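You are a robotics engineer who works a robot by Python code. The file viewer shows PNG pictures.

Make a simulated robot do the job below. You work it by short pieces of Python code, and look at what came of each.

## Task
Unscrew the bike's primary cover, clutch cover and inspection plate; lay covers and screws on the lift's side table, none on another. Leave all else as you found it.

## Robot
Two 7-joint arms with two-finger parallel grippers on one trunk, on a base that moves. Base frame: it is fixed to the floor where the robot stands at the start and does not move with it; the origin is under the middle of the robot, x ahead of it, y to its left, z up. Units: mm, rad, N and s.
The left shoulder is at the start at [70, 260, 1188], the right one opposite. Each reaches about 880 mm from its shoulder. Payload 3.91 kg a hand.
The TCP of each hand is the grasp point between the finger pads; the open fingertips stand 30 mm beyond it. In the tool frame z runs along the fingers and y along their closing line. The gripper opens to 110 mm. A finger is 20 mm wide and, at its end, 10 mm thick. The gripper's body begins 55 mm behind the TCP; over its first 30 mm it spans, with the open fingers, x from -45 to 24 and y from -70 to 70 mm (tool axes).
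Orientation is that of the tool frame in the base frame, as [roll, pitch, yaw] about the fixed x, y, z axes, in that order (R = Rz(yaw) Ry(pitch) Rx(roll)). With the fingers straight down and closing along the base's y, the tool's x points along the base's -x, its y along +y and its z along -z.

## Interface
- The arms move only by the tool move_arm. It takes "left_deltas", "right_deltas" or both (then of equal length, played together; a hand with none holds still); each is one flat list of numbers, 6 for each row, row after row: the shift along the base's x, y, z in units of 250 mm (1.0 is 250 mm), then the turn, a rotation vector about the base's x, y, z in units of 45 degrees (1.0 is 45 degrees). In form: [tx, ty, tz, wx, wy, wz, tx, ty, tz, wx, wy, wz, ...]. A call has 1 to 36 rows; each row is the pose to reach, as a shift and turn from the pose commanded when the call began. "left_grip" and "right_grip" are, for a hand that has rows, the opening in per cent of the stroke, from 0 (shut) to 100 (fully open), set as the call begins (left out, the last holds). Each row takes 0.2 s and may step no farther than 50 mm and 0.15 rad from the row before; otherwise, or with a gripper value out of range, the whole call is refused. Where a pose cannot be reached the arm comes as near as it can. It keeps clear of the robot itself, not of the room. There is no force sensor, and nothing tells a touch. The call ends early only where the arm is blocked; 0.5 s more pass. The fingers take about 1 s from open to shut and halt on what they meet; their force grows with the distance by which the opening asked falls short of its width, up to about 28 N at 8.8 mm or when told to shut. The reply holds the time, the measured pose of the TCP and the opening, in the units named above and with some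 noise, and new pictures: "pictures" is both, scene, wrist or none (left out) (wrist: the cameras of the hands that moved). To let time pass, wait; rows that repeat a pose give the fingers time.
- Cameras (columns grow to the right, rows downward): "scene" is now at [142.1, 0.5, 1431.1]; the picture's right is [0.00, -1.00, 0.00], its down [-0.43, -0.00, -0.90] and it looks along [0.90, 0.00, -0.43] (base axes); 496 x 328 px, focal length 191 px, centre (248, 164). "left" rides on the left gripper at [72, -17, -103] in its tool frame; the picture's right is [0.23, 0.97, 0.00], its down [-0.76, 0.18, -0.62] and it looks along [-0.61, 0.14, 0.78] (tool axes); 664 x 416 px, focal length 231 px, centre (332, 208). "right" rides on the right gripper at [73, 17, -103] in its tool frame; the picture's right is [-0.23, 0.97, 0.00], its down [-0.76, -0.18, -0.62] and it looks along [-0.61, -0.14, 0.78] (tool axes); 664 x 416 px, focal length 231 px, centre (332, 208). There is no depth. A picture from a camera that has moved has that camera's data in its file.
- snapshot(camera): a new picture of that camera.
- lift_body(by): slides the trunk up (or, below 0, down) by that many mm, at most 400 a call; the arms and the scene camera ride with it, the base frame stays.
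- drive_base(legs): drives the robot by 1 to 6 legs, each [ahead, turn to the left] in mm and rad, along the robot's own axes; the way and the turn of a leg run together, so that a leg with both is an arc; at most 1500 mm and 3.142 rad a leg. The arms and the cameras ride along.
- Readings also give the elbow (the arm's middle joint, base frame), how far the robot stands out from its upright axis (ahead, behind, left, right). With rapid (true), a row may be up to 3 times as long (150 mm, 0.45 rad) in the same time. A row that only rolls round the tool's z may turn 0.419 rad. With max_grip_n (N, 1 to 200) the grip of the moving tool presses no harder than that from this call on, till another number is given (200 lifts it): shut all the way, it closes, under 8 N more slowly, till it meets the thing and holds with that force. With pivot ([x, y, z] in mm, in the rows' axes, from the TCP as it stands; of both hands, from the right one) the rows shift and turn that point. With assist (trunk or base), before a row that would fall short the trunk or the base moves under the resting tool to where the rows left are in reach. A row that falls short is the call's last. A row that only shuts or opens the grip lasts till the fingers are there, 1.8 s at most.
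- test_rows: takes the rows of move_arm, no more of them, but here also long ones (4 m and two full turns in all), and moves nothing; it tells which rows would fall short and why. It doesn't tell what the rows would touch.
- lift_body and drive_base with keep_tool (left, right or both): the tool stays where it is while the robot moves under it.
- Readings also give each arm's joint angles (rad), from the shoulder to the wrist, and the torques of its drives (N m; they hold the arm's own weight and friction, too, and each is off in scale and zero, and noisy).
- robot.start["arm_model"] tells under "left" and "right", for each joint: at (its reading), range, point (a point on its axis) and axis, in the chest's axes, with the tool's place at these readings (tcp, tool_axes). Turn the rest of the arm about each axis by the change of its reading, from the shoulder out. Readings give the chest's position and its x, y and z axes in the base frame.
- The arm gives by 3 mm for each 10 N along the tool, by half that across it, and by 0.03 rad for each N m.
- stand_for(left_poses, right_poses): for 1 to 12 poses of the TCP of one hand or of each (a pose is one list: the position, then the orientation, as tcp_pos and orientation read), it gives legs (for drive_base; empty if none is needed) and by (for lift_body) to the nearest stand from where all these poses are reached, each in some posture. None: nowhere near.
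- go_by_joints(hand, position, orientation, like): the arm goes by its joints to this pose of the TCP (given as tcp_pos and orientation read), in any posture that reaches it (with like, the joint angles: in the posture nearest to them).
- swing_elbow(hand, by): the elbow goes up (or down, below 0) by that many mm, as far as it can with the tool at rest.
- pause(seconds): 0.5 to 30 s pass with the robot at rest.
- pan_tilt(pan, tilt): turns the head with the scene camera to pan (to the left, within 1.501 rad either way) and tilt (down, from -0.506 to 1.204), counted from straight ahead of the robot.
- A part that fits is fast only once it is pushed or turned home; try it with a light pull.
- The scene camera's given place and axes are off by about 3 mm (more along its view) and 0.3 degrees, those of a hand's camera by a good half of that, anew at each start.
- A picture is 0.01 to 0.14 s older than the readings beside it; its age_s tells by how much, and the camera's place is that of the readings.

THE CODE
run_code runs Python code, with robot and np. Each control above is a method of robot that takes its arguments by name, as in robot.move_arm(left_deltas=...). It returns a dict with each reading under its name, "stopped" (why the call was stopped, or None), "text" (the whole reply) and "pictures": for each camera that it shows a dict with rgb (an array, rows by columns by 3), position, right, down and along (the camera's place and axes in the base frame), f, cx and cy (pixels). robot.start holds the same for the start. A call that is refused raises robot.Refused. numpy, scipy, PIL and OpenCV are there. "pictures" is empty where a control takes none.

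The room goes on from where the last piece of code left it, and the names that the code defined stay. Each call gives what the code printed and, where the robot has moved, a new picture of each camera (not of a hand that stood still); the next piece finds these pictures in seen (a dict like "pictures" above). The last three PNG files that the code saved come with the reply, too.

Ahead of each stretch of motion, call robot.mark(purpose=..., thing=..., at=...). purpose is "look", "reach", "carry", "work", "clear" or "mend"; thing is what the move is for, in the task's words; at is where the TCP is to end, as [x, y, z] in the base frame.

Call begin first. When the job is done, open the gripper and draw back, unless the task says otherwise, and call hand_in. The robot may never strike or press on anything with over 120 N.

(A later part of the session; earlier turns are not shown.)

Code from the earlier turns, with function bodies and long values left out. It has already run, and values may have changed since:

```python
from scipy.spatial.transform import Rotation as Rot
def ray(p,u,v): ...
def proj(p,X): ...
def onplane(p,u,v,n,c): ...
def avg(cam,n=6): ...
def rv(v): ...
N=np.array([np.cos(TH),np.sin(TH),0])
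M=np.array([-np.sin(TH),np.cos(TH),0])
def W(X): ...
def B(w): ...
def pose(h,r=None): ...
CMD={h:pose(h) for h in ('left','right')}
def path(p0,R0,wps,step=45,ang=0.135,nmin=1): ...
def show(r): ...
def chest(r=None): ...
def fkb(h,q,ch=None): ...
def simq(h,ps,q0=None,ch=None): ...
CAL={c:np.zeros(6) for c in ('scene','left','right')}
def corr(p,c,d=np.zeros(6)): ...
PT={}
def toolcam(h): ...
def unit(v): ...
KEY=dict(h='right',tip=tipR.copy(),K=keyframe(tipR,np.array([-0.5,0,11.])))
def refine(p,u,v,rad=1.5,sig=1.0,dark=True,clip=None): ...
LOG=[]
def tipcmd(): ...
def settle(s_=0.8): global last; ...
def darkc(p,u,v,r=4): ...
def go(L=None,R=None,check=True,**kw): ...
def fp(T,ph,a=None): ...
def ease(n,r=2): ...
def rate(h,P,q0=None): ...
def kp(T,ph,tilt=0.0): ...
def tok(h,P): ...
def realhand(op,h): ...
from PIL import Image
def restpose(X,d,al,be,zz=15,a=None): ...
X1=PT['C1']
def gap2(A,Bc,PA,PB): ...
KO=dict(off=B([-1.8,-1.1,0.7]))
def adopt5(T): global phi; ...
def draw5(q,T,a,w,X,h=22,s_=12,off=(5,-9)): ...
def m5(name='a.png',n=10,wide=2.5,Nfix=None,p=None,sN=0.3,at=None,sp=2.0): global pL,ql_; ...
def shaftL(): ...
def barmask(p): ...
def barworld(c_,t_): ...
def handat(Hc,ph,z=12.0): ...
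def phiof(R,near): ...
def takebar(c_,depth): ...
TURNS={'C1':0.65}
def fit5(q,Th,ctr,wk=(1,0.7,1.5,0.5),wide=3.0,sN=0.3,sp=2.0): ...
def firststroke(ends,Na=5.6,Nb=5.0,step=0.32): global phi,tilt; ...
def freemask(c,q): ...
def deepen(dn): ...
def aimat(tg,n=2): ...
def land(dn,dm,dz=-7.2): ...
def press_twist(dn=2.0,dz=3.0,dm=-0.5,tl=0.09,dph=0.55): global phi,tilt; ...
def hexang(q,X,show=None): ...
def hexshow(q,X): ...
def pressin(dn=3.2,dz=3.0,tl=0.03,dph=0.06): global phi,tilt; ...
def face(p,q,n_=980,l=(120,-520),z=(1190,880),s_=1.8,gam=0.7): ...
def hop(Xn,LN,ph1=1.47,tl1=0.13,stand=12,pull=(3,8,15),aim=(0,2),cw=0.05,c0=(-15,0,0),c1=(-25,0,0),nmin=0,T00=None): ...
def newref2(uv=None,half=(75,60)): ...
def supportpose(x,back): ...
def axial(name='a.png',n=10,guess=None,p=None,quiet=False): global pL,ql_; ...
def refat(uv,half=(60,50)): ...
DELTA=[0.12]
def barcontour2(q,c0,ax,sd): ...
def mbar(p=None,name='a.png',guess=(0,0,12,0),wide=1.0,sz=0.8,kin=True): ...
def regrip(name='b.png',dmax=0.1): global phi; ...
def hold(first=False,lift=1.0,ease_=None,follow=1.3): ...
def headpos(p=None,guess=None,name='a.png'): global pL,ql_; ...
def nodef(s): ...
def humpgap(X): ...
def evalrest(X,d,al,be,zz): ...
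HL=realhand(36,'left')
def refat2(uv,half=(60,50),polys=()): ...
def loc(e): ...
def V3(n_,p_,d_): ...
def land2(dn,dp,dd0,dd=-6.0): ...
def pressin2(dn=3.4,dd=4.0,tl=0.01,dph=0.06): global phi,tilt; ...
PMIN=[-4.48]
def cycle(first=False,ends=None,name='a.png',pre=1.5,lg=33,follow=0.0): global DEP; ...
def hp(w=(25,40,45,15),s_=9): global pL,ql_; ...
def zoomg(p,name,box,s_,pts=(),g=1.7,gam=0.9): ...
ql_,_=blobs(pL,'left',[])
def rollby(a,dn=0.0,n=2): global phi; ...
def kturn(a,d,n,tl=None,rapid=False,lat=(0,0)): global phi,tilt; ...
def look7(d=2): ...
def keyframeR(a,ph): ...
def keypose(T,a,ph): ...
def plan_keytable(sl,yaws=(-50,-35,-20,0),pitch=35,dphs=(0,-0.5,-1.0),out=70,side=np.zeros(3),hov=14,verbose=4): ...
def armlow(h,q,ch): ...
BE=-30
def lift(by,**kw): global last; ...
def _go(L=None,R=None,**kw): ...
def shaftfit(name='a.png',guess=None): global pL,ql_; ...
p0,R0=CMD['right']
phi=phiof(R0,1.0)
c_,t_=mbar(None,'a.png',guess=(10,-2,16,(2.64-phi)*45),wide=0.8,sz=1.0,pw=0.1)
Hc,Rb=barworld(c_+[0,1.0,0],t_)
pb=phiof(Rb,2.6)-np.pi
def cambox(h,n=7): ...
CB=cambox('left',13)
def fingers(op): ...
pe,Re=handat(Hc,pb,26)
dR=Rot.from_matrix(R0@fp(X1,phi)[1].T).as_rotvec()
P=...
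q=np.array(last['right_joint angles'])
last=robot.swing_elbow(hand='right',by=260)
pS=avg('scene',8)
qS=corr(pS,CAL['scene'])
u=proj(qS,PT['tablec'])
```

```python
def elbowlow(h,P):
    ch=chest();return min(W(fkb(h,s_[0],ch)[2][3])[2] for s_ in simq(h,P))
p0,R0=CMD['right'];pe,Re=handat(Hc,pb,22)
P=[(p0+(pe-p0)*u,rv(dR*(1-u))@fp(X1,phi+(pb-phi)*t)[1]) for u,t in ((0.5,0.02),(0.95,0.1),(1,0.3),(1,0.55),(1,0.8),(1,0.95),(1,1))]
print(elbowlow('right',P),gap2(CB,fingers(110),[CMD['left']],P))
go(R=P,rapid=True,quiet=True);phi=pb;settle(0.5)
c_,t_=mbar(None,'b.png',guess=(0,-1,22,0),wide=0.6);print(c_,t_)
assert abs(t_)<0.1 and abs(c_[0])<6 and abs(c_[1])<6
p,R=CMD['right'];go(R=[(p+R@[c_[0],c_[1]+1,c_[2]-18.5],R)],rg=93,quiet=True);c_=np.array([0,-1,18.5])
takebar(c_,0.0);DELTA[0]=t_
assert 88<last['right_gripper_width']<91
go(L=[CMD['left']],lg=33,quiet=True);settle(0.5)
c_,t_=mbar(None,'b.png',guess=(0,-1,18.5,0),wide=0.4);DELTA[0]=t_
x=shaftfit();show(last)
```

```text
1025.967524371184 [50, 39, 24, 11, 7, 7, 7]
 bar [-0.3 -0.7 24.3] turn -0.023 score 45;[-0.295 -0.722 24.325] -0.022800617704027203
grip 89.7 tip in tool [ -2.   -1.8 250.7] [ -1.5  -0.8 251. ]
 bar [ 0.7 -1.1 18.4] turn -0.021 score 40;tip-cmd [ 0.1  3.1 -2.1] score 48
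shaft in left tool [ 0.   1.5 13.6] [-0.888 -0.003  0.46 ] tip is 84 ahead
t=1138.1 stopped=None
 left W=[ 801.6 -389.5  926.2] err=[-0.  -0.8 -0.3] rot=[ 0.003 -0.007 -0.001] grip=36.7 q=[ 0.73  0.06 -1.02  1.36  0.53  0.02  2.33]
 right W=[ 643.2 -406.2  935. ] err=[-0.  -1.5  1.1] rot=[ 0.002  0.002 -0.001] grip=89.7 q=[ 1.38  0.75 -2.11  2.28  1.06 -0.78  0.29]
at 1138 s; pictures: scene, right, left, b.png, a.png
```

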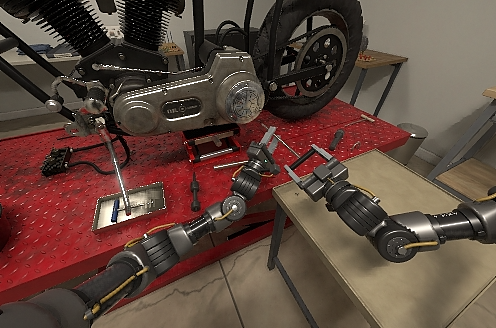

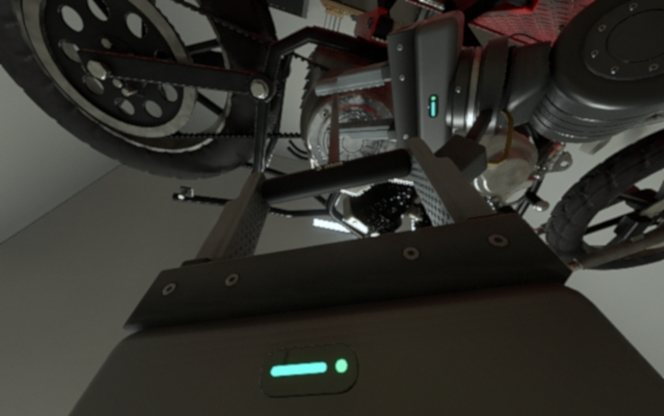

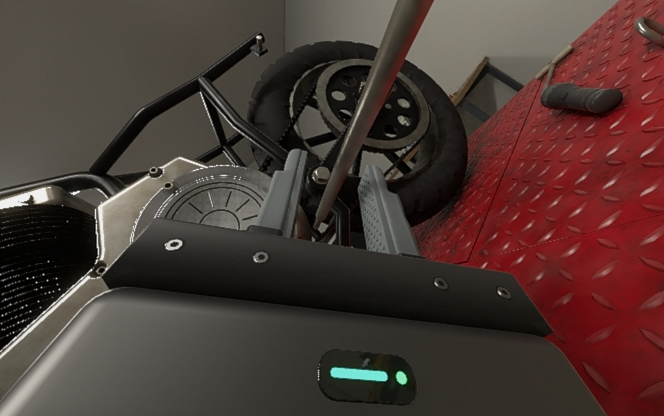

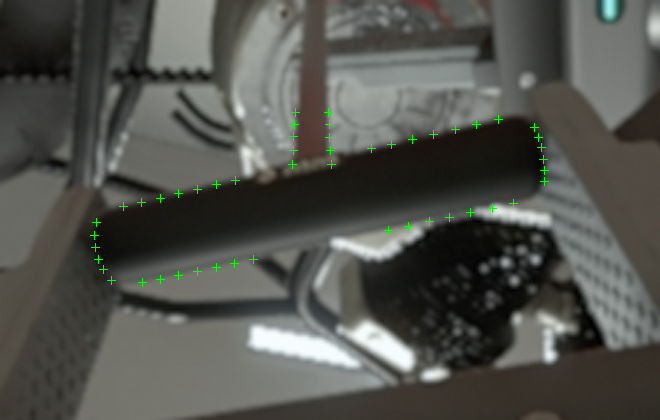

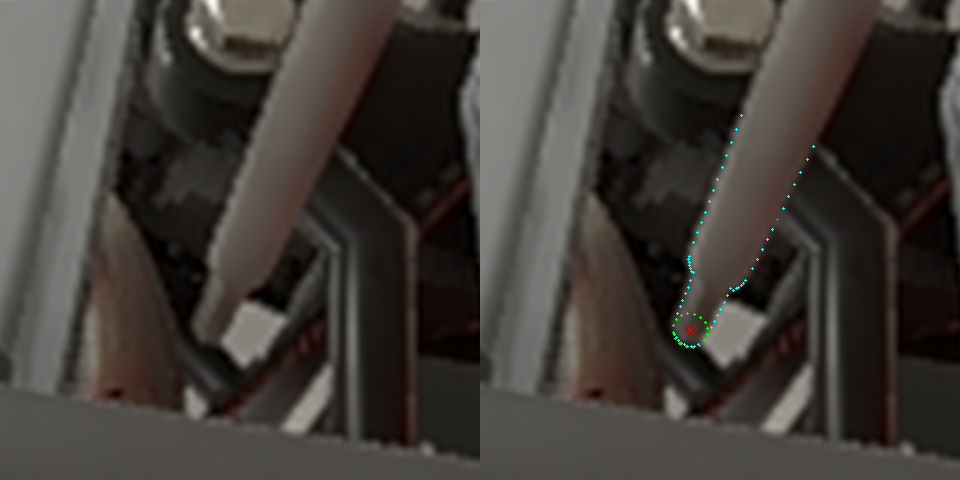

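```python
CUR='P8';X=PT['P8'];KEY['ctr']=np.array([0.5,-0.3,18.4]);T=LOG[-1]['T'];adopt5(tipcmd()+0.7*(T-tipcmd())+1.2*N)
TD=M.copy();T0=tipcmd();Tg=X+B([-44,-6.5,-1.5]);p0,R0=CMD['right'];ph0=phiof(R0@KEY['K'],phi);ph1=-0.524-DELTA[0]+0.02
PR=path(p0,R0,[kp(Tg,ph1,0.12)],nmin=5);pl0,Rl0=CMD['left'];pl1,Rl1=restpose(X,82,62,BE,zz=19);PL=path(pl0,Rl0,[(pl1,Rl1)],nmin=5)
PL=[(pl0+(pl1-pl0)*t,Rl1) for t in ease(6,1)];PR=[kp(T0+(Tg-T0)*t,ph0+(ph1-ph0)*t,0.12*t) for t in ease(6,1)]
H70=realhand(70,'left');print([round(humpgap(W(p+H70@R.T)).min()) for p,R in PL],gap2(CB,fingers(90),PL,PR),elbowlow('left',PL),elbowlow('right',PR))
robot.mark(purpose='reach',thing='primary cover screw low behind the clutch hump, with the 5 mm key',at=[float(x) for x in kp(X,ph1)[0]])
go(L=PL,R=PR,lg=64,quiet=True);phi=ph1;tilt=0.12;settle(0.5);show(last)
pR=avg('right',20);qR=corr(pR,CAL['right']);u=proj(qR,X);print(u);zoomg(pR,'b.png',(int(u[0])-20,int(u[1])-18,int(u[0])+20,int(u[1])+26),20,pts=[u,proj(qR,tipcmd())],g=1.8)
pL=avg('left',14);qL=corr(pL,CAL['left']);u=proj(qL,X);print(u);zoomg(pL,'a.png',(int(u[0])-30,int(u[1])-45,int(u[0])+30,int(u[1])+12),14,pts=[u,proj(qL,tipcmd())],g=1.5)
```

```text
tip in tool [ -1.5   1.3 252. ]
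[87, 69, 51, 35, 16, 7] [12, 24, 36, 47, 59, 65] 800.8625492270686 1004.7933323960983
t=1140.3 stopped=None
 left W=[ 893.4 -386.3  926.6] err=[ 0.3 -0.4 -1.5] rot=[ 0.003 -0.007 -0.001] grip=70.7 q=[ 0.84  0.05 -0.92  1.08  0.41  0.19  2.47]
 right W=[ 688.9 -437.3  935.8] err=[-0.9 -0.9  0.4] rot=[-0.005  0.001 -0.008] grip=89.7 q=[ 1.54  0.79 -2.13  2.06  0.7  -0.58  0.74]
[337.274  87.666]
[316.237 224.644]
at 1140 s; pictures: scene, right, left, b.png, a.png
```

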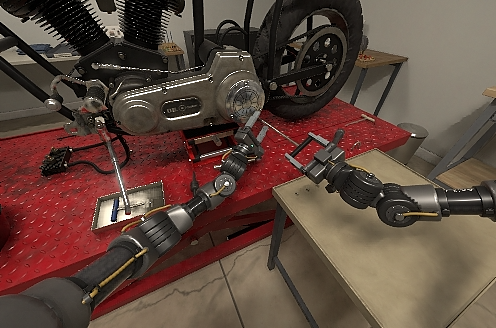

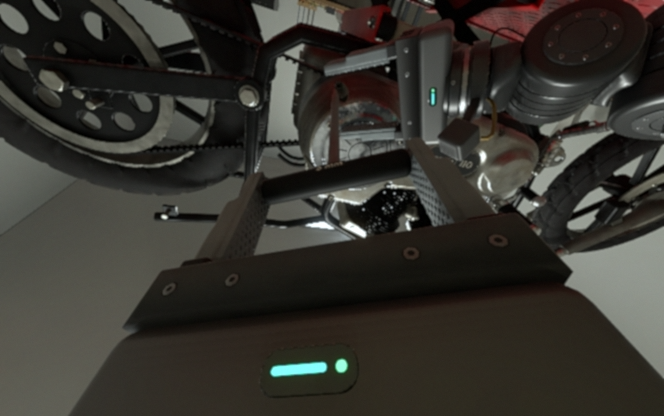

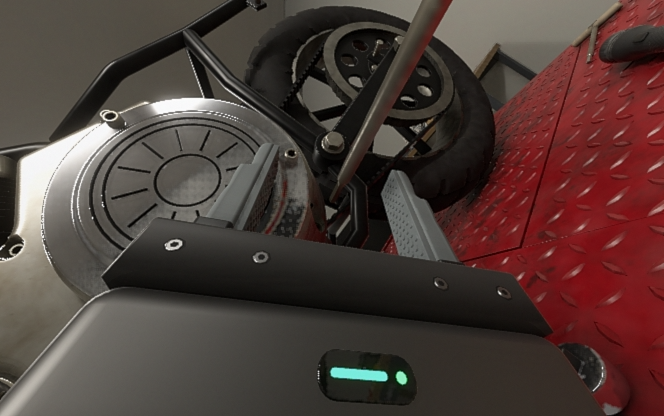

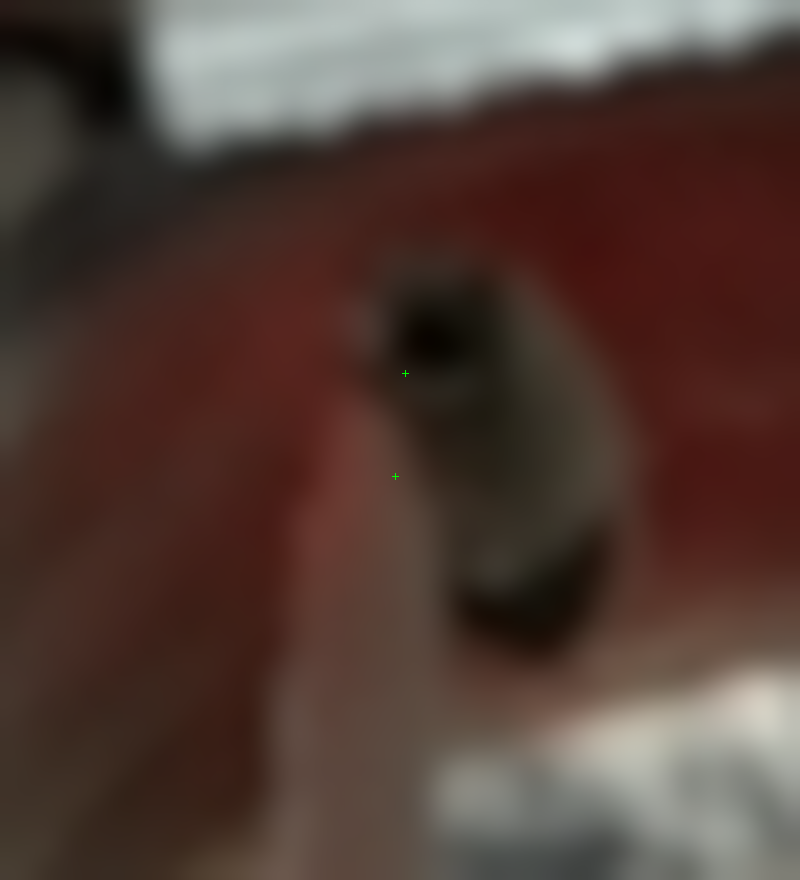

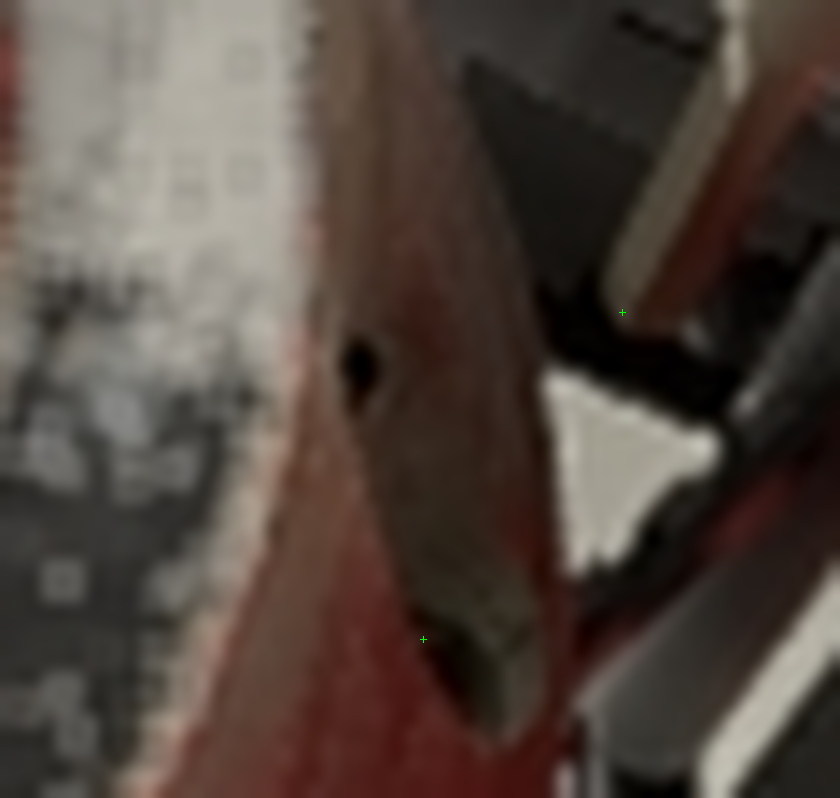

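```python
c=darkc(pR,338.65,85.75,r=3);c2=refine(pR,338.65,85.75,rad=1.0,sig=1.2);print(c,c2)
pt,Rt=CMD['right'];Th=tipcmd();ctr=pt+Rt@KEY['ctr']
TR,aR,wR,sR=fit5(qR,Th,ctr,wk=(1,1.0,0.3,1.0),wide=5,sN=0.2,sp=6);TL,aL,wL,sL=fit5(qL,Th,ctr,wk=(1,0.7,1.5,0.3),wide=5,sN=0.2,sp=6)
print('R',W(TR-Th).round(2),round(sR),'L',W(TL-Th).round(2),round(sL))
f=lambda im:(255*np.clip(im/255*1.6,0,1)).astype(np.uint8)
Image.fromarray(f(np.vstack([np.hstack(draw5(qR,TR,aR,wR,X,h=22,s_=11,off=(0,8))),np.hstack(draw5(qL,TL,aL,wL,X,h=22,s_=11,off=(8,-18)))]))).save('a.png')
for dn in (-1.5,0,1.5):
    XR=onplane(qR,*c2,N,984+dn);print(dn,'socket by right',W(XR).round(2),'minus tip',W(XR-TR).round(2),'in left frame',W(TL+XR-TR).round(2),proj(qL,TL+XR-TR).round(2))
```

```text
[338.921  85.9  ] (np.float64(338.9), np.float64(85.875))
R [-0.   -3.43 -4.24] 25 L [-0.02 -1.87 -0.69] 38
-1.5 socket by right [ 982.5  -398.86  933.2 ] minus tip [42.5  11.47  2.44] in left frame [ 982.48 -397.3   936.75] [314.19 226.42]
0 socket by right [ 984.   -398.6   933.47] minus tip [44.   11.74  2.7 ] in left frame [ 983.98 -397.04  937.01] [313.59 226.97]
1.5 socket by right [ 985.5  -398.33  933.73] minus tip [45.5  12.    2.96] in left frame [ 985.48 -396.77  937.27] [313.   227.51]
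at 1140 s; pictures: a.png
```

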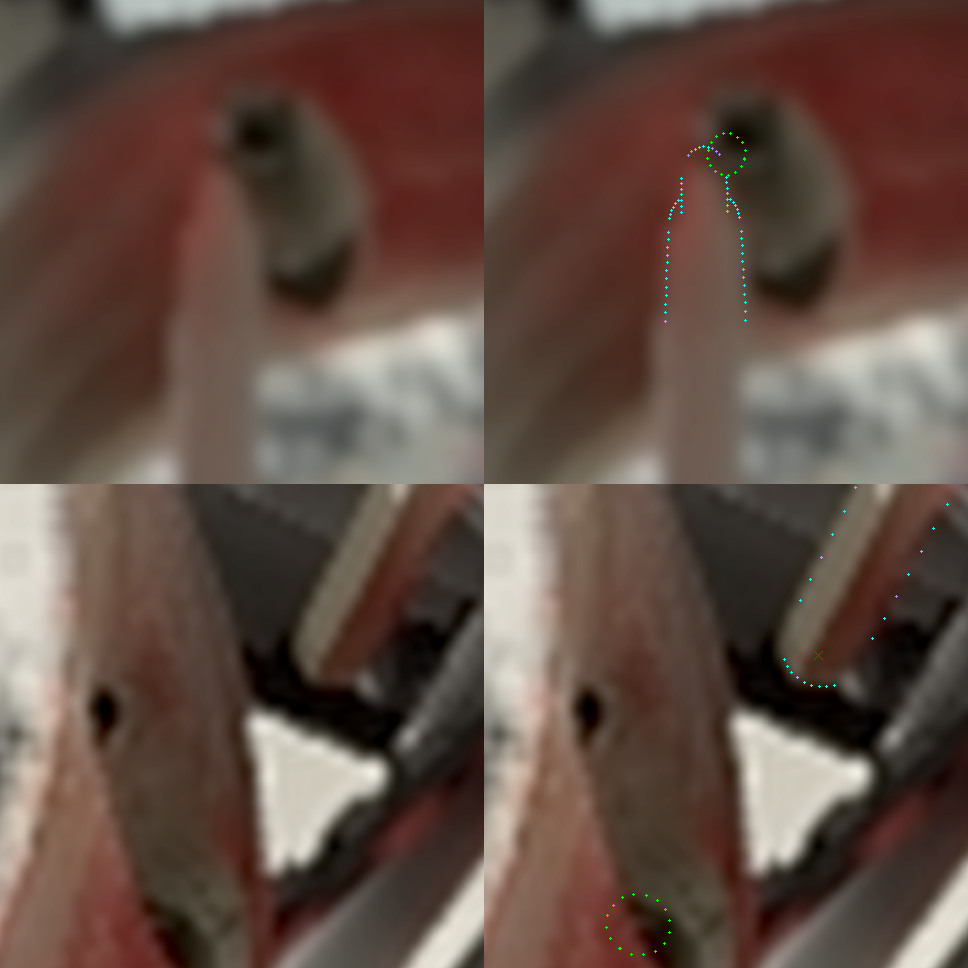

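```python
XL=B([984,-397.04,937.01])
def raydist(q,uv,X):
    o,d=ray(q,*uv) if isinstance(ray(q,*uv),tuple) else (q['position'],ray(q,*uv));n_=unit(np.cross(d,N));s=(o-X)@n_
    A=np.stack([d,-N],1);t=np.linalg.lstsq(A,X-o,rcond=None)[0];return round(s,2),round(t[1],1),W(n_).round(2)
box=(int(u[0])-14,int(u[1])-28,int(u[0])+16,int(u[1])+12);print(box)
th=np.linspace(0,2*np.pi,40);rad=unit(XL-B([984,-349.6,1009]));tan=np.cross(N,rad)
rim=[XL+10*(np.cos(t)*rad+np.sin(t)*tan)+N*(-28.5+23*np.cos(t)) for t in th];hd=[XL+5*(np.cos(t)*rad+np.sin(t)*tan) for t in th[::2]]
a=zoomg(pL,None,box,22,g=2.4);b=zoomg(pL,None,box,22,pts=[proj(qL,v) for v in rim+hd],g=2.4);Image.fromarray(np.hstack([a,b])).save('a.png');print(np.hypot(397.04-349.6,1009-937.01))
```

```text
(302, 196, 332, 236)
86.21550730582058
at 1140 s; pictures: a.png
```

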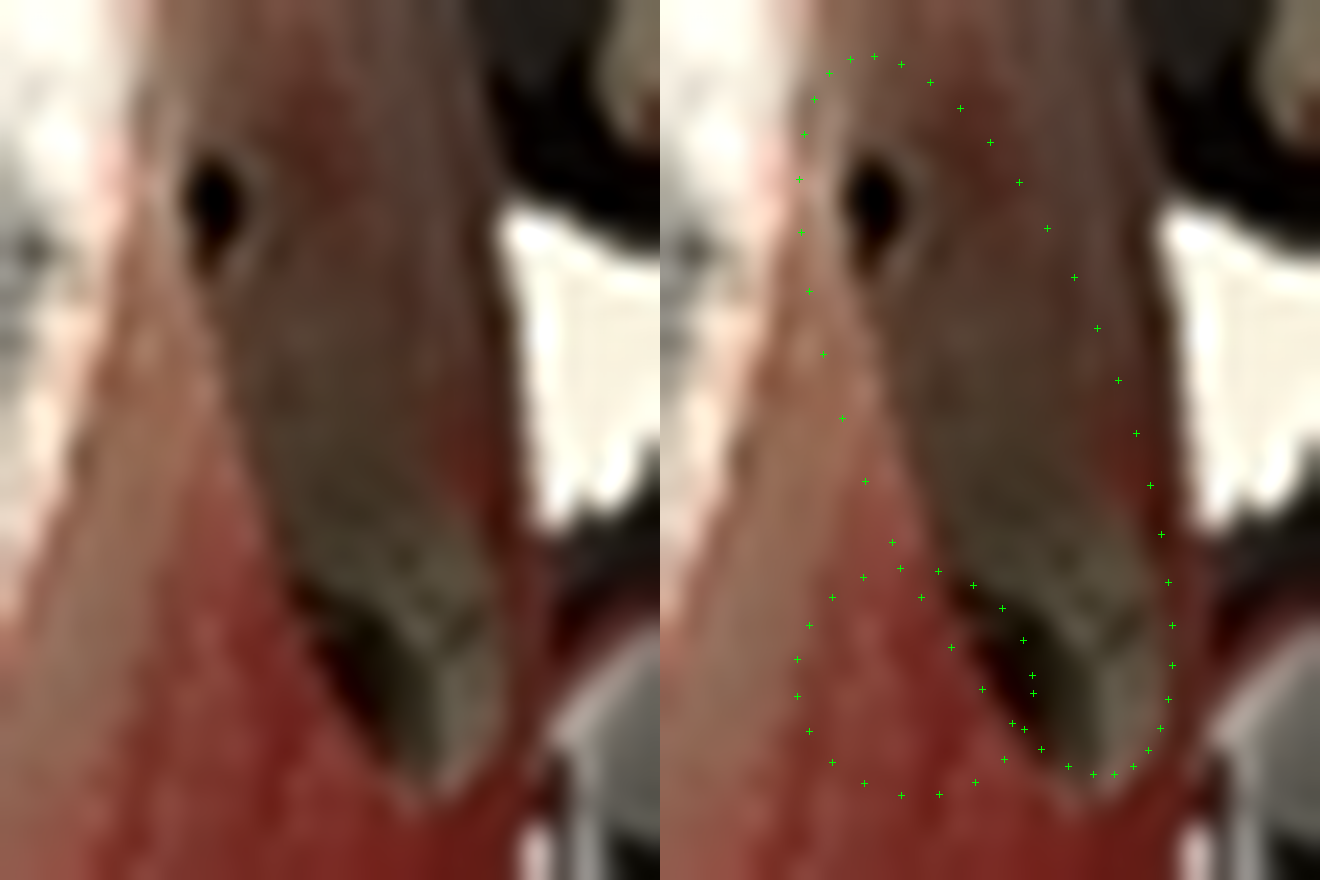

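```python
PT['P8']=B([984,-397.3,935.95]);X=PT['P8']
refat2(tuple(proj(qL,X)),polys=[[(284,180),(306,178),(312,215),(318,234),(272,230)],[(110,135),(200,110),(235,128),(222,170),(200,205),(150,205),(110,190)]])
KO['off']=np.zeros(3);e=m5(p=pL,at=W(TL-X),wide=2,sp=3,name=None)
aimat([-4.5,1.5,0],4);e=m5(at=[-4.5,1.5,0],wide=4,sp=4);print(loc(e))
pR=avg('right',20);qR=corr(pR,CAL['right']);u=proj(qR,X);zoomg(pR,'c.png',(int(u[0])-20,int(u[1])-18,int(u[0])+20,int(u[1])+22),18,pts=[u,proj(qR,tipcmd())],g=1.8)
```

```text
ref shift [0. 0.]
mask 7186
t 1140.3 phi -0.48 tip [-44.05 -11.39  -1.65] cmd [-44.   -9.6  -1. ] axis [ 0.112 -0.003] score 36 err [-0.9 -0.9  0.4] scale 0.00 tq [14.97, -1.24, 6.24, 1.17, 3.28, 0.35, 0.25]
tip in tool [ -0.    0.1 251.8]
t 1142.7 phi -0.48 tip [-4.5   1.91  0.1 ] cmd [-4.4  1.5  0. ] axis [0.122 0.002] score 43 err [ 0.2 -0.7  0.1] scale 0.04 tq [16.11, -1.82, 6.57, 0.96, 3.34, 0.54, 0.25]
[-4.5   1.04  1.91]
at 1143 s; pictures: scene, right, b.png, a.png, c.png
```

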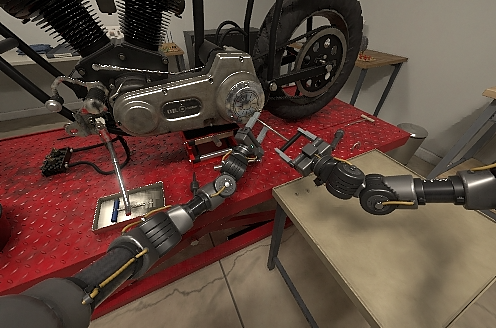

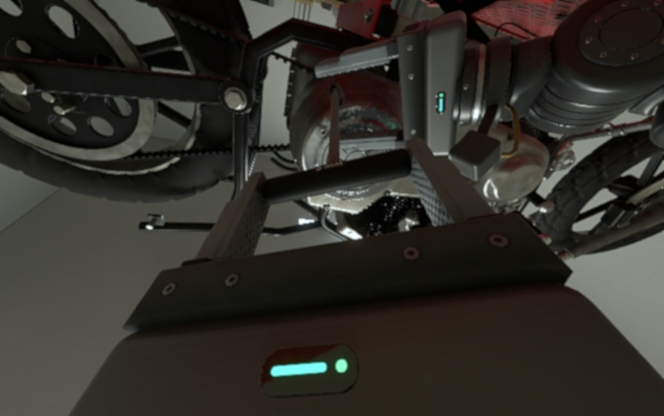

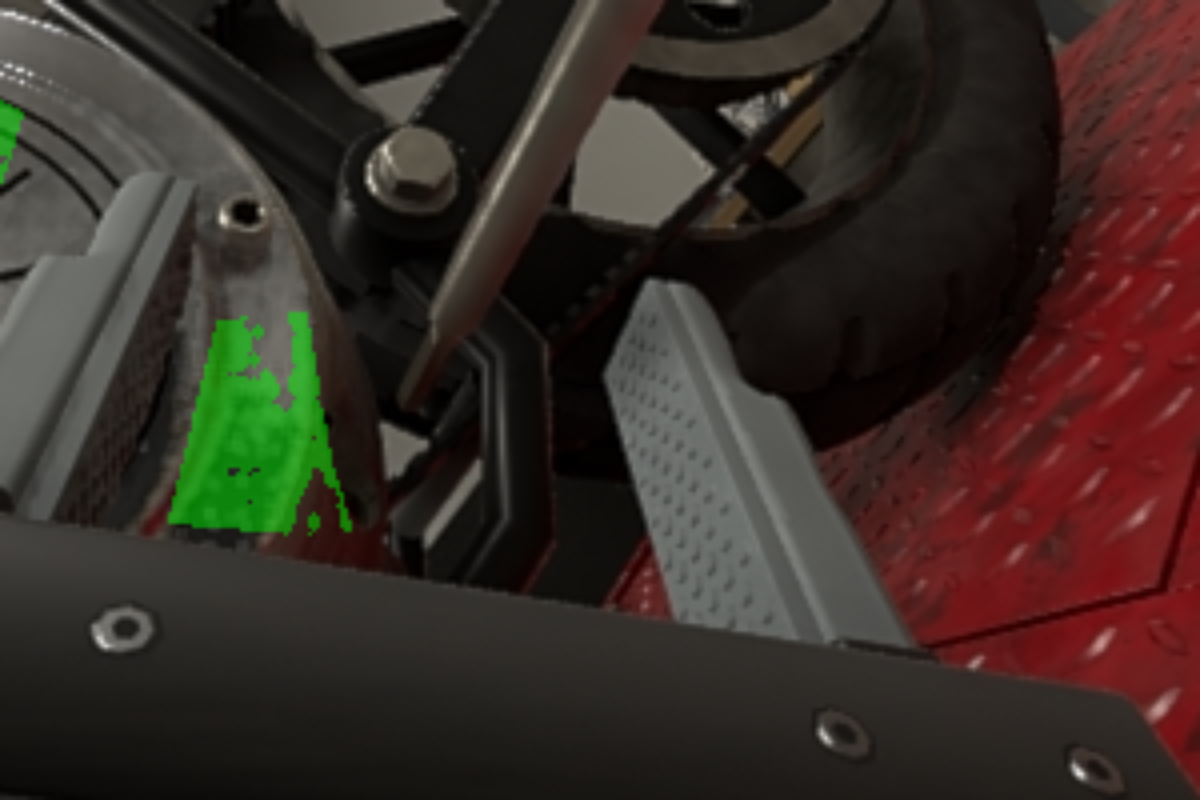

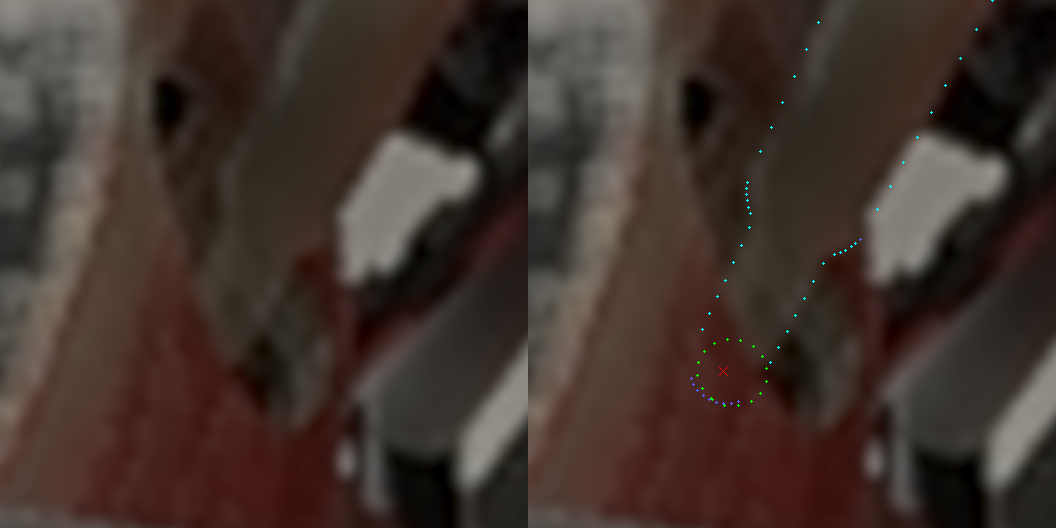

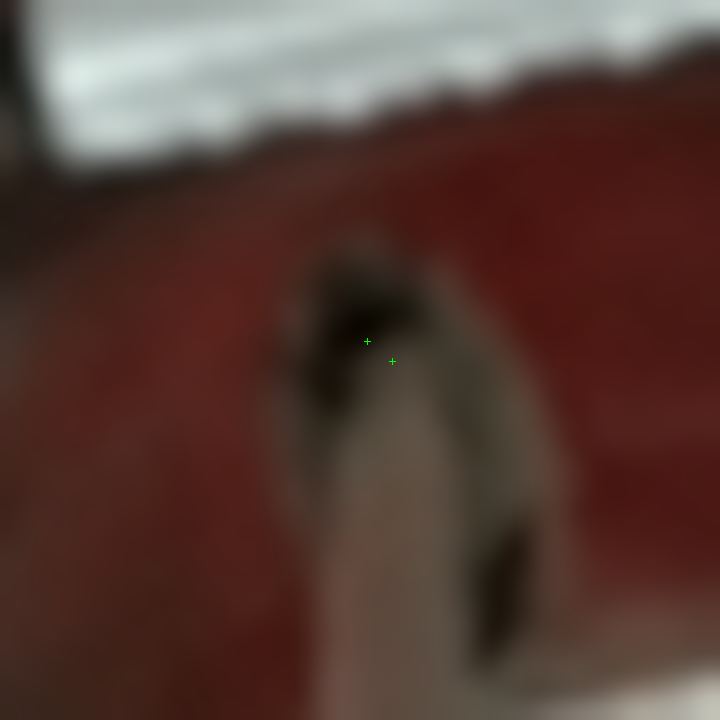

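```python
def loc(e): v=B(e);return np.array([v@N,v@np.cross(N,TD),v@TD]).round(2)
robot.mark(purpose='work',thing='primary cover screw',at=[float(x) for x in kp(PT[CUR],0.0)[0]])
T0=tipcmd();go(R=[kp(T0+V3(*d),phi,tilt) for d in ([1.2,-0.1,-0.2],[3.8,-0.1,-0.3],[5.4,-0.1,-0.4])],quiet=True);settle(0.5);e=m5(at=[0,1.5,0],wide=3,sp=3);print(loc(e))
```

```text
t 1144.1 phi -0.48 tip [ 0.01  1.98 -0.96] cmd [ 1.   1.1 -0.1] axis [ 0.124 -0.002] score 45 err [-1.3 -0.3  1. ] scale -0.04 tq [16.31, -1.74, 6.65, 0.81, 3.28, 0.52, 0.25]
[ 0.01 -0.96  1.98]
at 1144 s; pictures: scene, right, a.png
```

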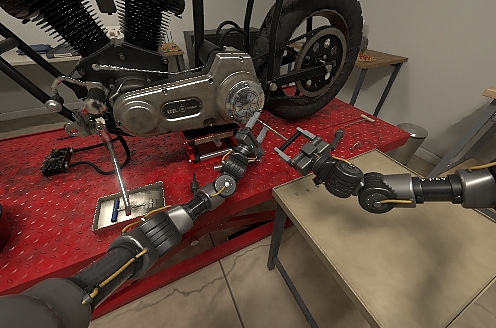

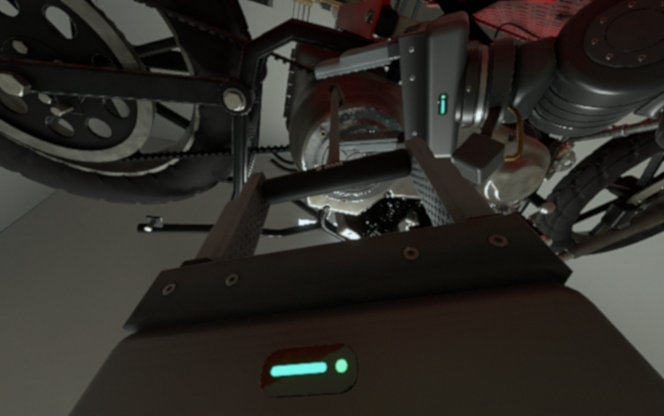

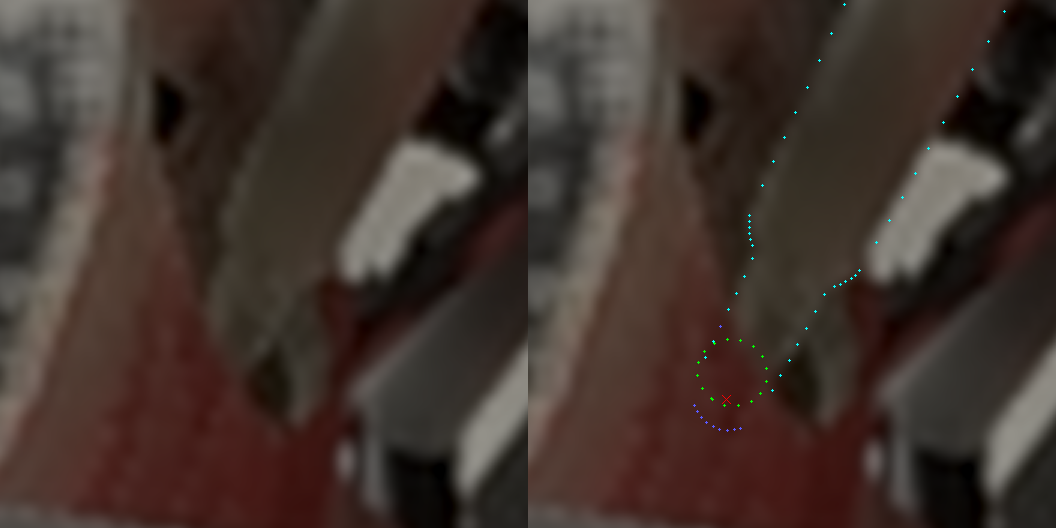

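```python
T0=tipcmd();go(R=[kp(T0+V3(*d),phi,tilt) for d in ([0.3,0.7,-0.8],[0.6,0.9,-3],[0.8,0.9,-5],[0.8,0.9,-6.8])],quiet=True);settle(0.5);e=m5(at=[0.5,0,0],wide=4,sp=4);print(loc(e))
```

```text
t 1145.5 phi -0.48 tip [ 0.49 -0.87 -0.66] cmd [ 1.8 -5.7  0.8] axis [ 0.141 -0.006] score 42 err [-0.5  1.2  0.2] scale 0.02 tq [16.81, 0.45, 7.12, -0.77, 4.16, -0.4, 0.28]
[ 0.49 -0.66 -0.87]
at 1146 s; pictures: scene, right, a.png
```

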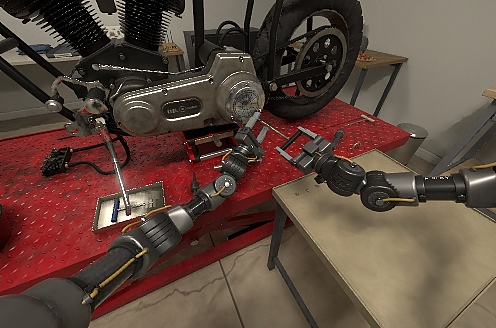

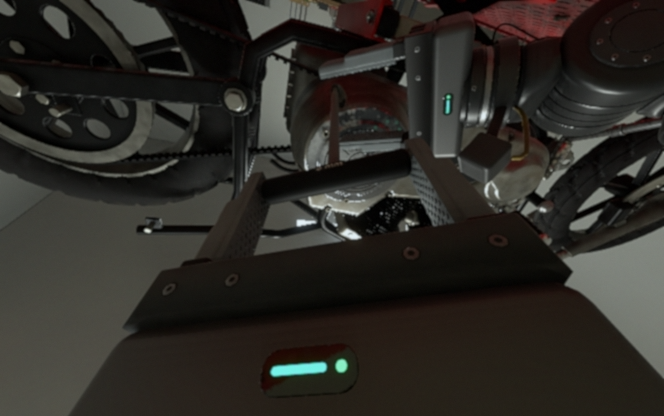

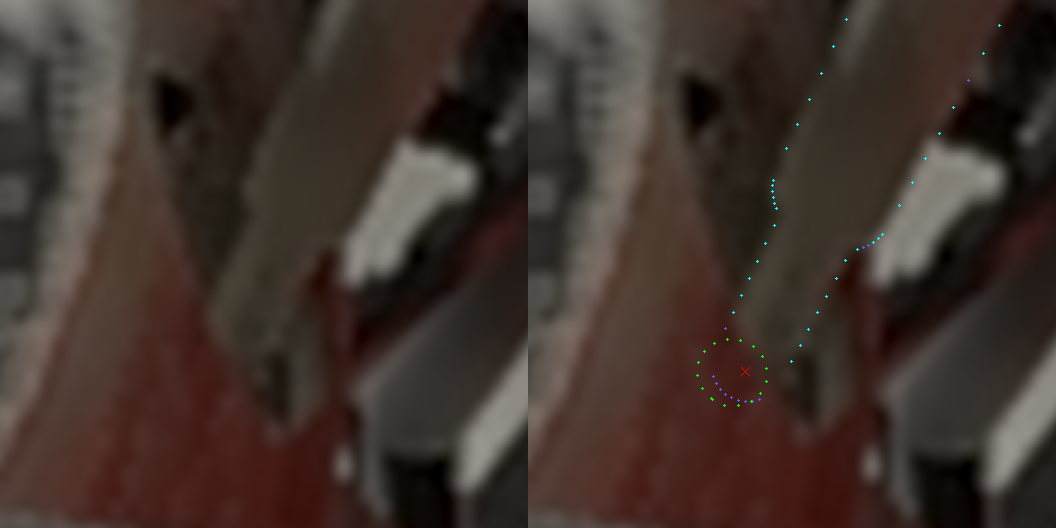

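```python
T0=tipcmd();P=[kp(T0+V3(dn,-0.5*dd/4.6,dd),phi-0.03*dd/4.6,t) for dn,dd,t in ((0.6,0.3,0.10),(1.3,1.1,0.07),(2.2,2.3,0.04),(3.3,3.7,0.015),(4.4,4.6,0.0))]
print(gap2(CB,fingers(90),[CMD['left']],P))
go(R=P,quiet=True);tilt=0.0;phi-=0.03;settle(0.5);e=m5(at=[4,-0.6,-0.6],wide=3,sp=3,sN=0.5);print(loc(e));x=shaftL()
```

```text
[25, 18, 11, 6, 2]
t 1147.5 phi -0.51 tip [ 3.99 -1.03 -0.95] cmd [ 6.2 -1.1  0.3] axis [-0.001 -0.009] score 41 err [-1.9 -0.5  0.9] scale -0.17 tq [16.78, -1.51, 6.63, 0.74, 2.91, 0.52, 0.24]
[ 3.99 -0.95 -1.03]
Traceback (most recent call last):
  File "code536", line 3, in <module>
    go(R=P,quiet=True);tilt=0.0;phi-=0.03;settle(0.5);e=m5(at=[4,-0.6,-0.6],wide=3,sp=3,sN=0.5);print(loc(e));x=shaftL()
                                                                                                                ~~~~~~^^
  File "code376", line 24, in shaftL
    pt,Rt=camtool(ql_,'left');L_=LOG[-1];o=Rt.T@(L_['T']-pt);d=Rt.T@L_['a'];x=o-d*o[0]/d[0];print('shaft in left tool',x.round(1),d.round(3),'tip is %.0f ahead'%(o[0]/d[0]));return x
          ~~~~~~~^^^^^^^^^^^^
  File "code118", line 2, in camtool
    Tc={'right':TR,'left':TL}[h];R=camR(q)@camR(Tc).T
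                                           ~~~~^^^^
  File "code23", line 6, in camR
    R=np.stack([p['right'],p['down'],p['along']],1);u,_,vt=np.linalg.svd(R);return u@vt
                ~^^^^^^^^^
IndexError: only integers, slices (`:`), ellipsis (`...`), numpy.newaxis (`None`) and integer or boolean arrays are valid indices
at 1148 s; pictures: scene, right, a.png
```

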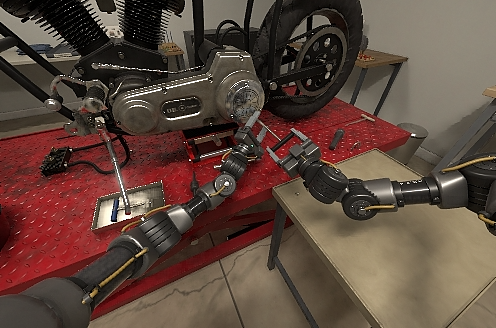

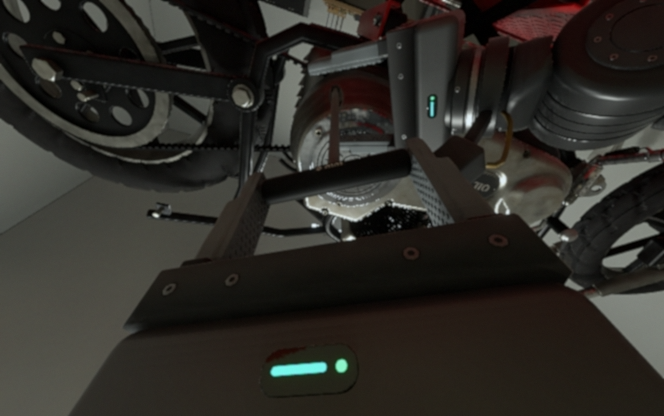

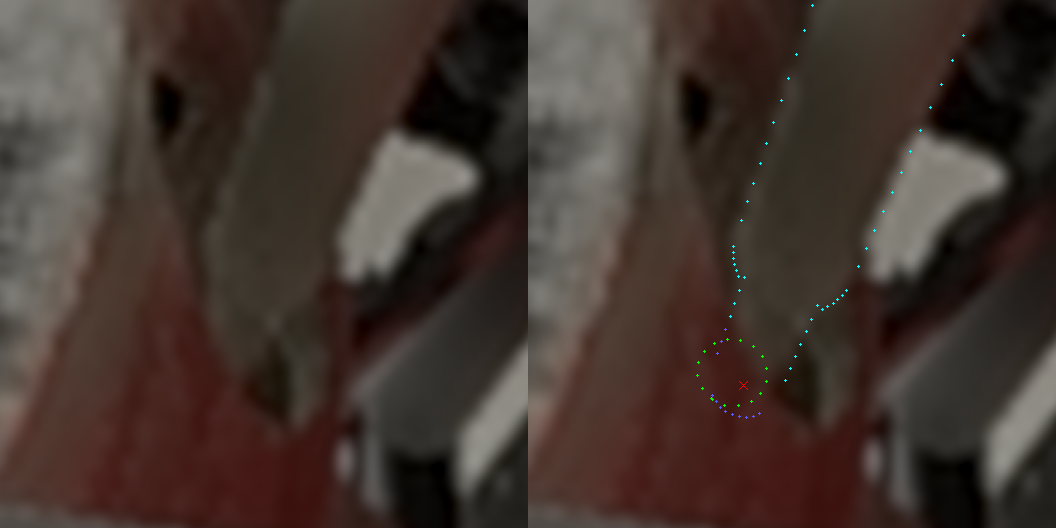

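```python
TL=toolcam('left');TR=toolcam('right');DEP=4.3
c_,t_=mbar(None,None,guess=(0,-1,18.5,0),wide=0.4,kin=False,sz=2);x=shaftL()
BACK=[8.0]
def wind(Hc,end,rg=100):
    global phi
    p0,R0=CMD['right'];n=int(np.ceil((end-phi)/0.39))+1;pe,Re=handat(Hc,end);ph0=phiof(R0,phi)
    dR=Rot.from_matrix(R0@fp(X1,ph0)[1].T).as_rotvec()
    P=[(p0+(pe-p0)*min(1,5*t+0.4)-BACK[0]*min(1,10*t+0.3,9*(1-t))*N,rv(dR*(1-min(1,3*t)))@fp(X1,ph0+(end-ph0)*t)[1]) for t in ease(n,1)]
    go(R=P,rg=rg,rapid=True,quiet=True);phi=end
handat.__defaults__=(19.0,)
PT['P8']=PT['P8']+B([0,-0.8,-0.8]);X=PT['P8'];refat2(tuple(proj(ql_,X)),polys=[[(110,135),(200,110),(235,128),(222,170),(200,205),(150,205),(110,190)],[(225,105),(255,112),(268,135),(240,140)]])
pl0,Rl=CMD['left'];pn=pl0+x[1]*Rl[:,1]+(x[2]-19)*Rl[:,2];pn=pn+N*(pl0-pn)@N*N if False else pn+((pl0-pn)@N+4)*N;print(W(pn-pl0),humpgap(W(pn+HL@Rl.T)).min())
T0=tipcmd();p0=phi
for end in (-4.4,-4.35,-4.3,-4.2):
    P=[kp(T0+(X+6.3*N-T0)*min(1,4*t)-1.0*t*N,p0+(end-p0)*t,0) for t in ease(14,2)]
    if tok('right',P): break
PL=[(pl0+(pn-pl0)*t,Rl) for t in ease(4,1)];print(end,rate('right',P),gap2(CB,fingers(90),PL,P),elbowlow('right',P))
go(R=P,L=PL,lg=33,rapid=True,quiet=True);phi=end;TURNS[CUR]=(p0-end)/2/np.pi;settle(0.5);show(last)
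c_,t_=mbar(None,'b.png',guess=(0,-1,18.5,0),wide=0.6)
pL=avg('left',14);qL=corr(pL,CAL['left']);u=proj(qL,X);print(u);zoomg(pL,'a.png',(int(u[0])-20,int(u[1])-35,int(u[0])+30,int(u[1])+12),16,pts=[u],g=1.8)
```

```text
bar [ 0.5 -0.9 18.8] turn -0.016 score 42;shaft in left tool [ 0.   0.6 14.4] [-0.886  0.013  0.464] tip is 89 ahead
ref shift [ 0.1 -0.1]
mask 6151
[ 4.     3.209 -2.549] 4.392808109762768
-4.4 {'n': 14, 'err': np.float64(1.3), 'marg': np.float64(0.0), 'travel': np.float64(3.8), 'maxstep': np.float64(0.32), 'q': array([ 1.77,  0.4 , -2.57,  1.96,  1.05, -0.89, -3.  ])} [3, 9, 24, 39, 54, 47, 32, 16, 9, 8, 8, 16, 26, 30] 1031.8682506729
t=1152.0 stopped=None
 left W=[ 896.2 -382.9  926.8] err=[-0.9 -0.3  1.2] rot=[ 0.003 -0.007 -0.001] grip=36.9 q=[ 0.85  0.06 -0.94  1.06  0.43  0.2   2.5 ]
 right W=[ 735.3 -399.4  936.2] err=[-2.2 -0.7  0.9] rot=[-0.001  0.012  0.008] grip=89.5 q=[ 1.77  0.41 -2.56  1.96  1.05 -0.87 -3.01]
 bar [ 1.2 -1.  18.9] turn -0.027 score 38;[316.204 221.763]
at 1152 s; pictures: scene, right, left, b.png, a.png
```

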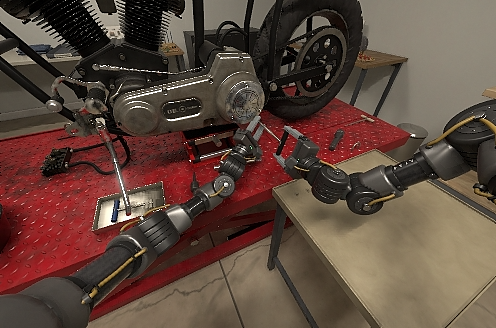

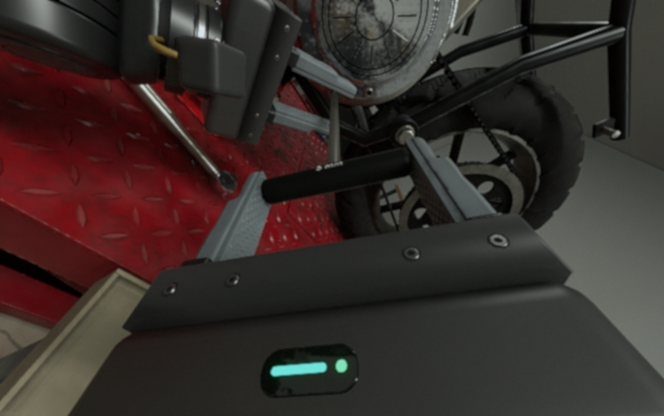

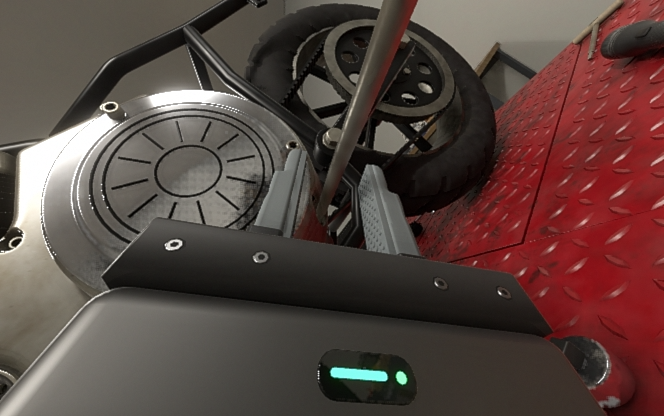

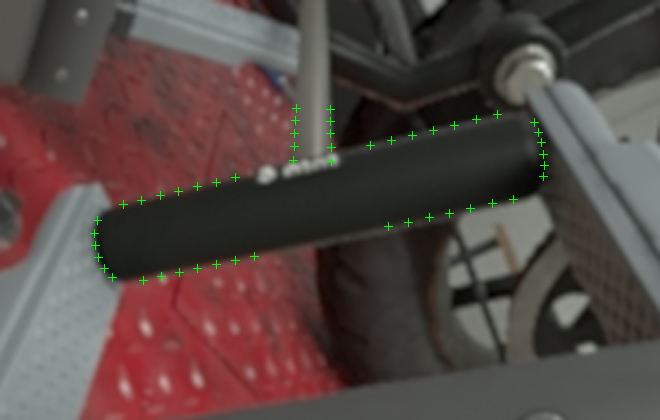

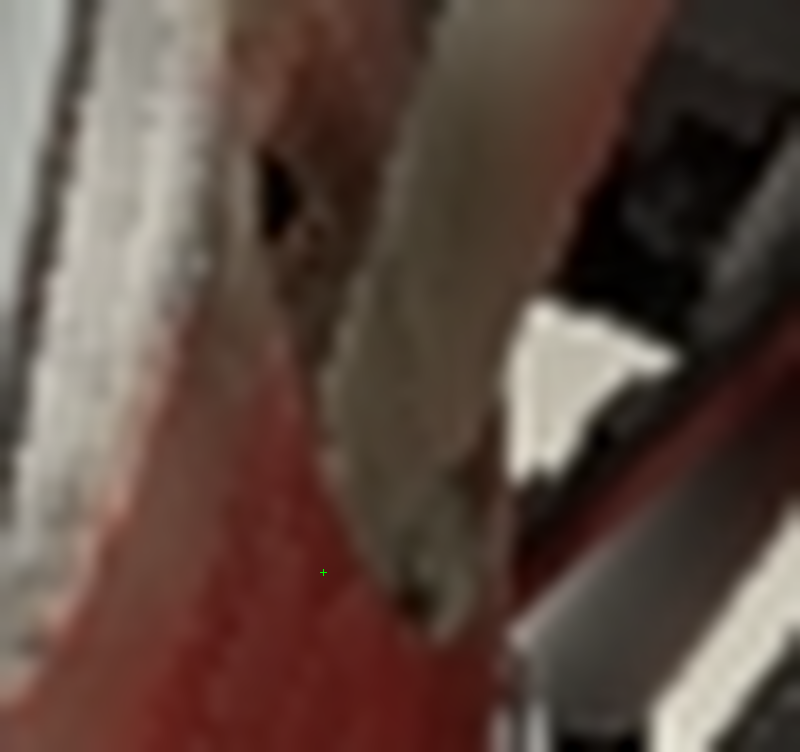

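```python
def refkey(dep,polys):
    global ql_
    X=PT[CUR];pt,Rt=CMD['right'];T,a,w,s_=fit5(qL,X+dep*N,pt+Rt@KEY['ctr'],wk=(1,0.5,1.5,0),wide=4,sN=0.1,sp=5);print('key',W(T-X).round(1),round(s_))
    refat2(tuple(proj(qL,T-N*((T-X)@N))),polys=polys)
refkey(3.2,[[(110,135),(200,110),(262,125),(268,165),(250,205),(150,205),(110,190)],[(298,195),(309,195),(312,232),(296,232)]])
DEP=axial(guess=3.2,p=pL);PMIN[0]=-4.38;DELTA[0]=-0.02
DEP=3.2;cycle(True);cycle()
```

```text
key [ 3.2 -0.8 -0.5] 39
ref shift [ 1.  -0.2]
mask 8562
t 1152.0 turns 0.62 tip [ 3.61 -0.02  1.33] score 44 cmdN 5.3 errR [-2.2 -0.7  0.9] grips 36.9 89.5
shaft in left tool [ 0.   0.6 18.7] [-0.884  0.012  0.467] tip is 82 ahead
 bar [ 0.3 -3.9 17.1] turn -0.021 score 37; sag [ 0.6 -2.6] bar [ 0.4 -0.2 19.8] turn -0.008 score 37;grip 89.2 tip in tool [  0.2   2.6 252.6] [  1.5   2.9 253.1]
t 1164.8 turns 1.61 tip [2.46 0.67 0.97] score 45 cmdN 4.1 errR [-4.3 -0.   0.8] grips 36.4 89.2
phi -4.38 [ 1.77  0.42 -2.55  1.98  1.05 -0.88 -3.02]
 bar [-0.4 -1.7 20.2] turn -0.007 score 36; sag [-0.6 -0.7] bar [-1.  -1.2 19.2] turn -0.007 score 38;grip 89.3 tip in tool [  0.8   0.4 252.6] [  0.8  -0.5 253.4]
t 1178.2 turns 2.61 tip [1.28 0.03 1.47] score 46 cmdN 3.4 errR [-3.3 -2.3  1.4] grips 36.7 89.3
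phi -4.38 [ 1.76  0.41 -2.56  1.98  1.09 -0.89 -3.03]
at 1178 s; pictures: scene, right, b.png, a.png
```

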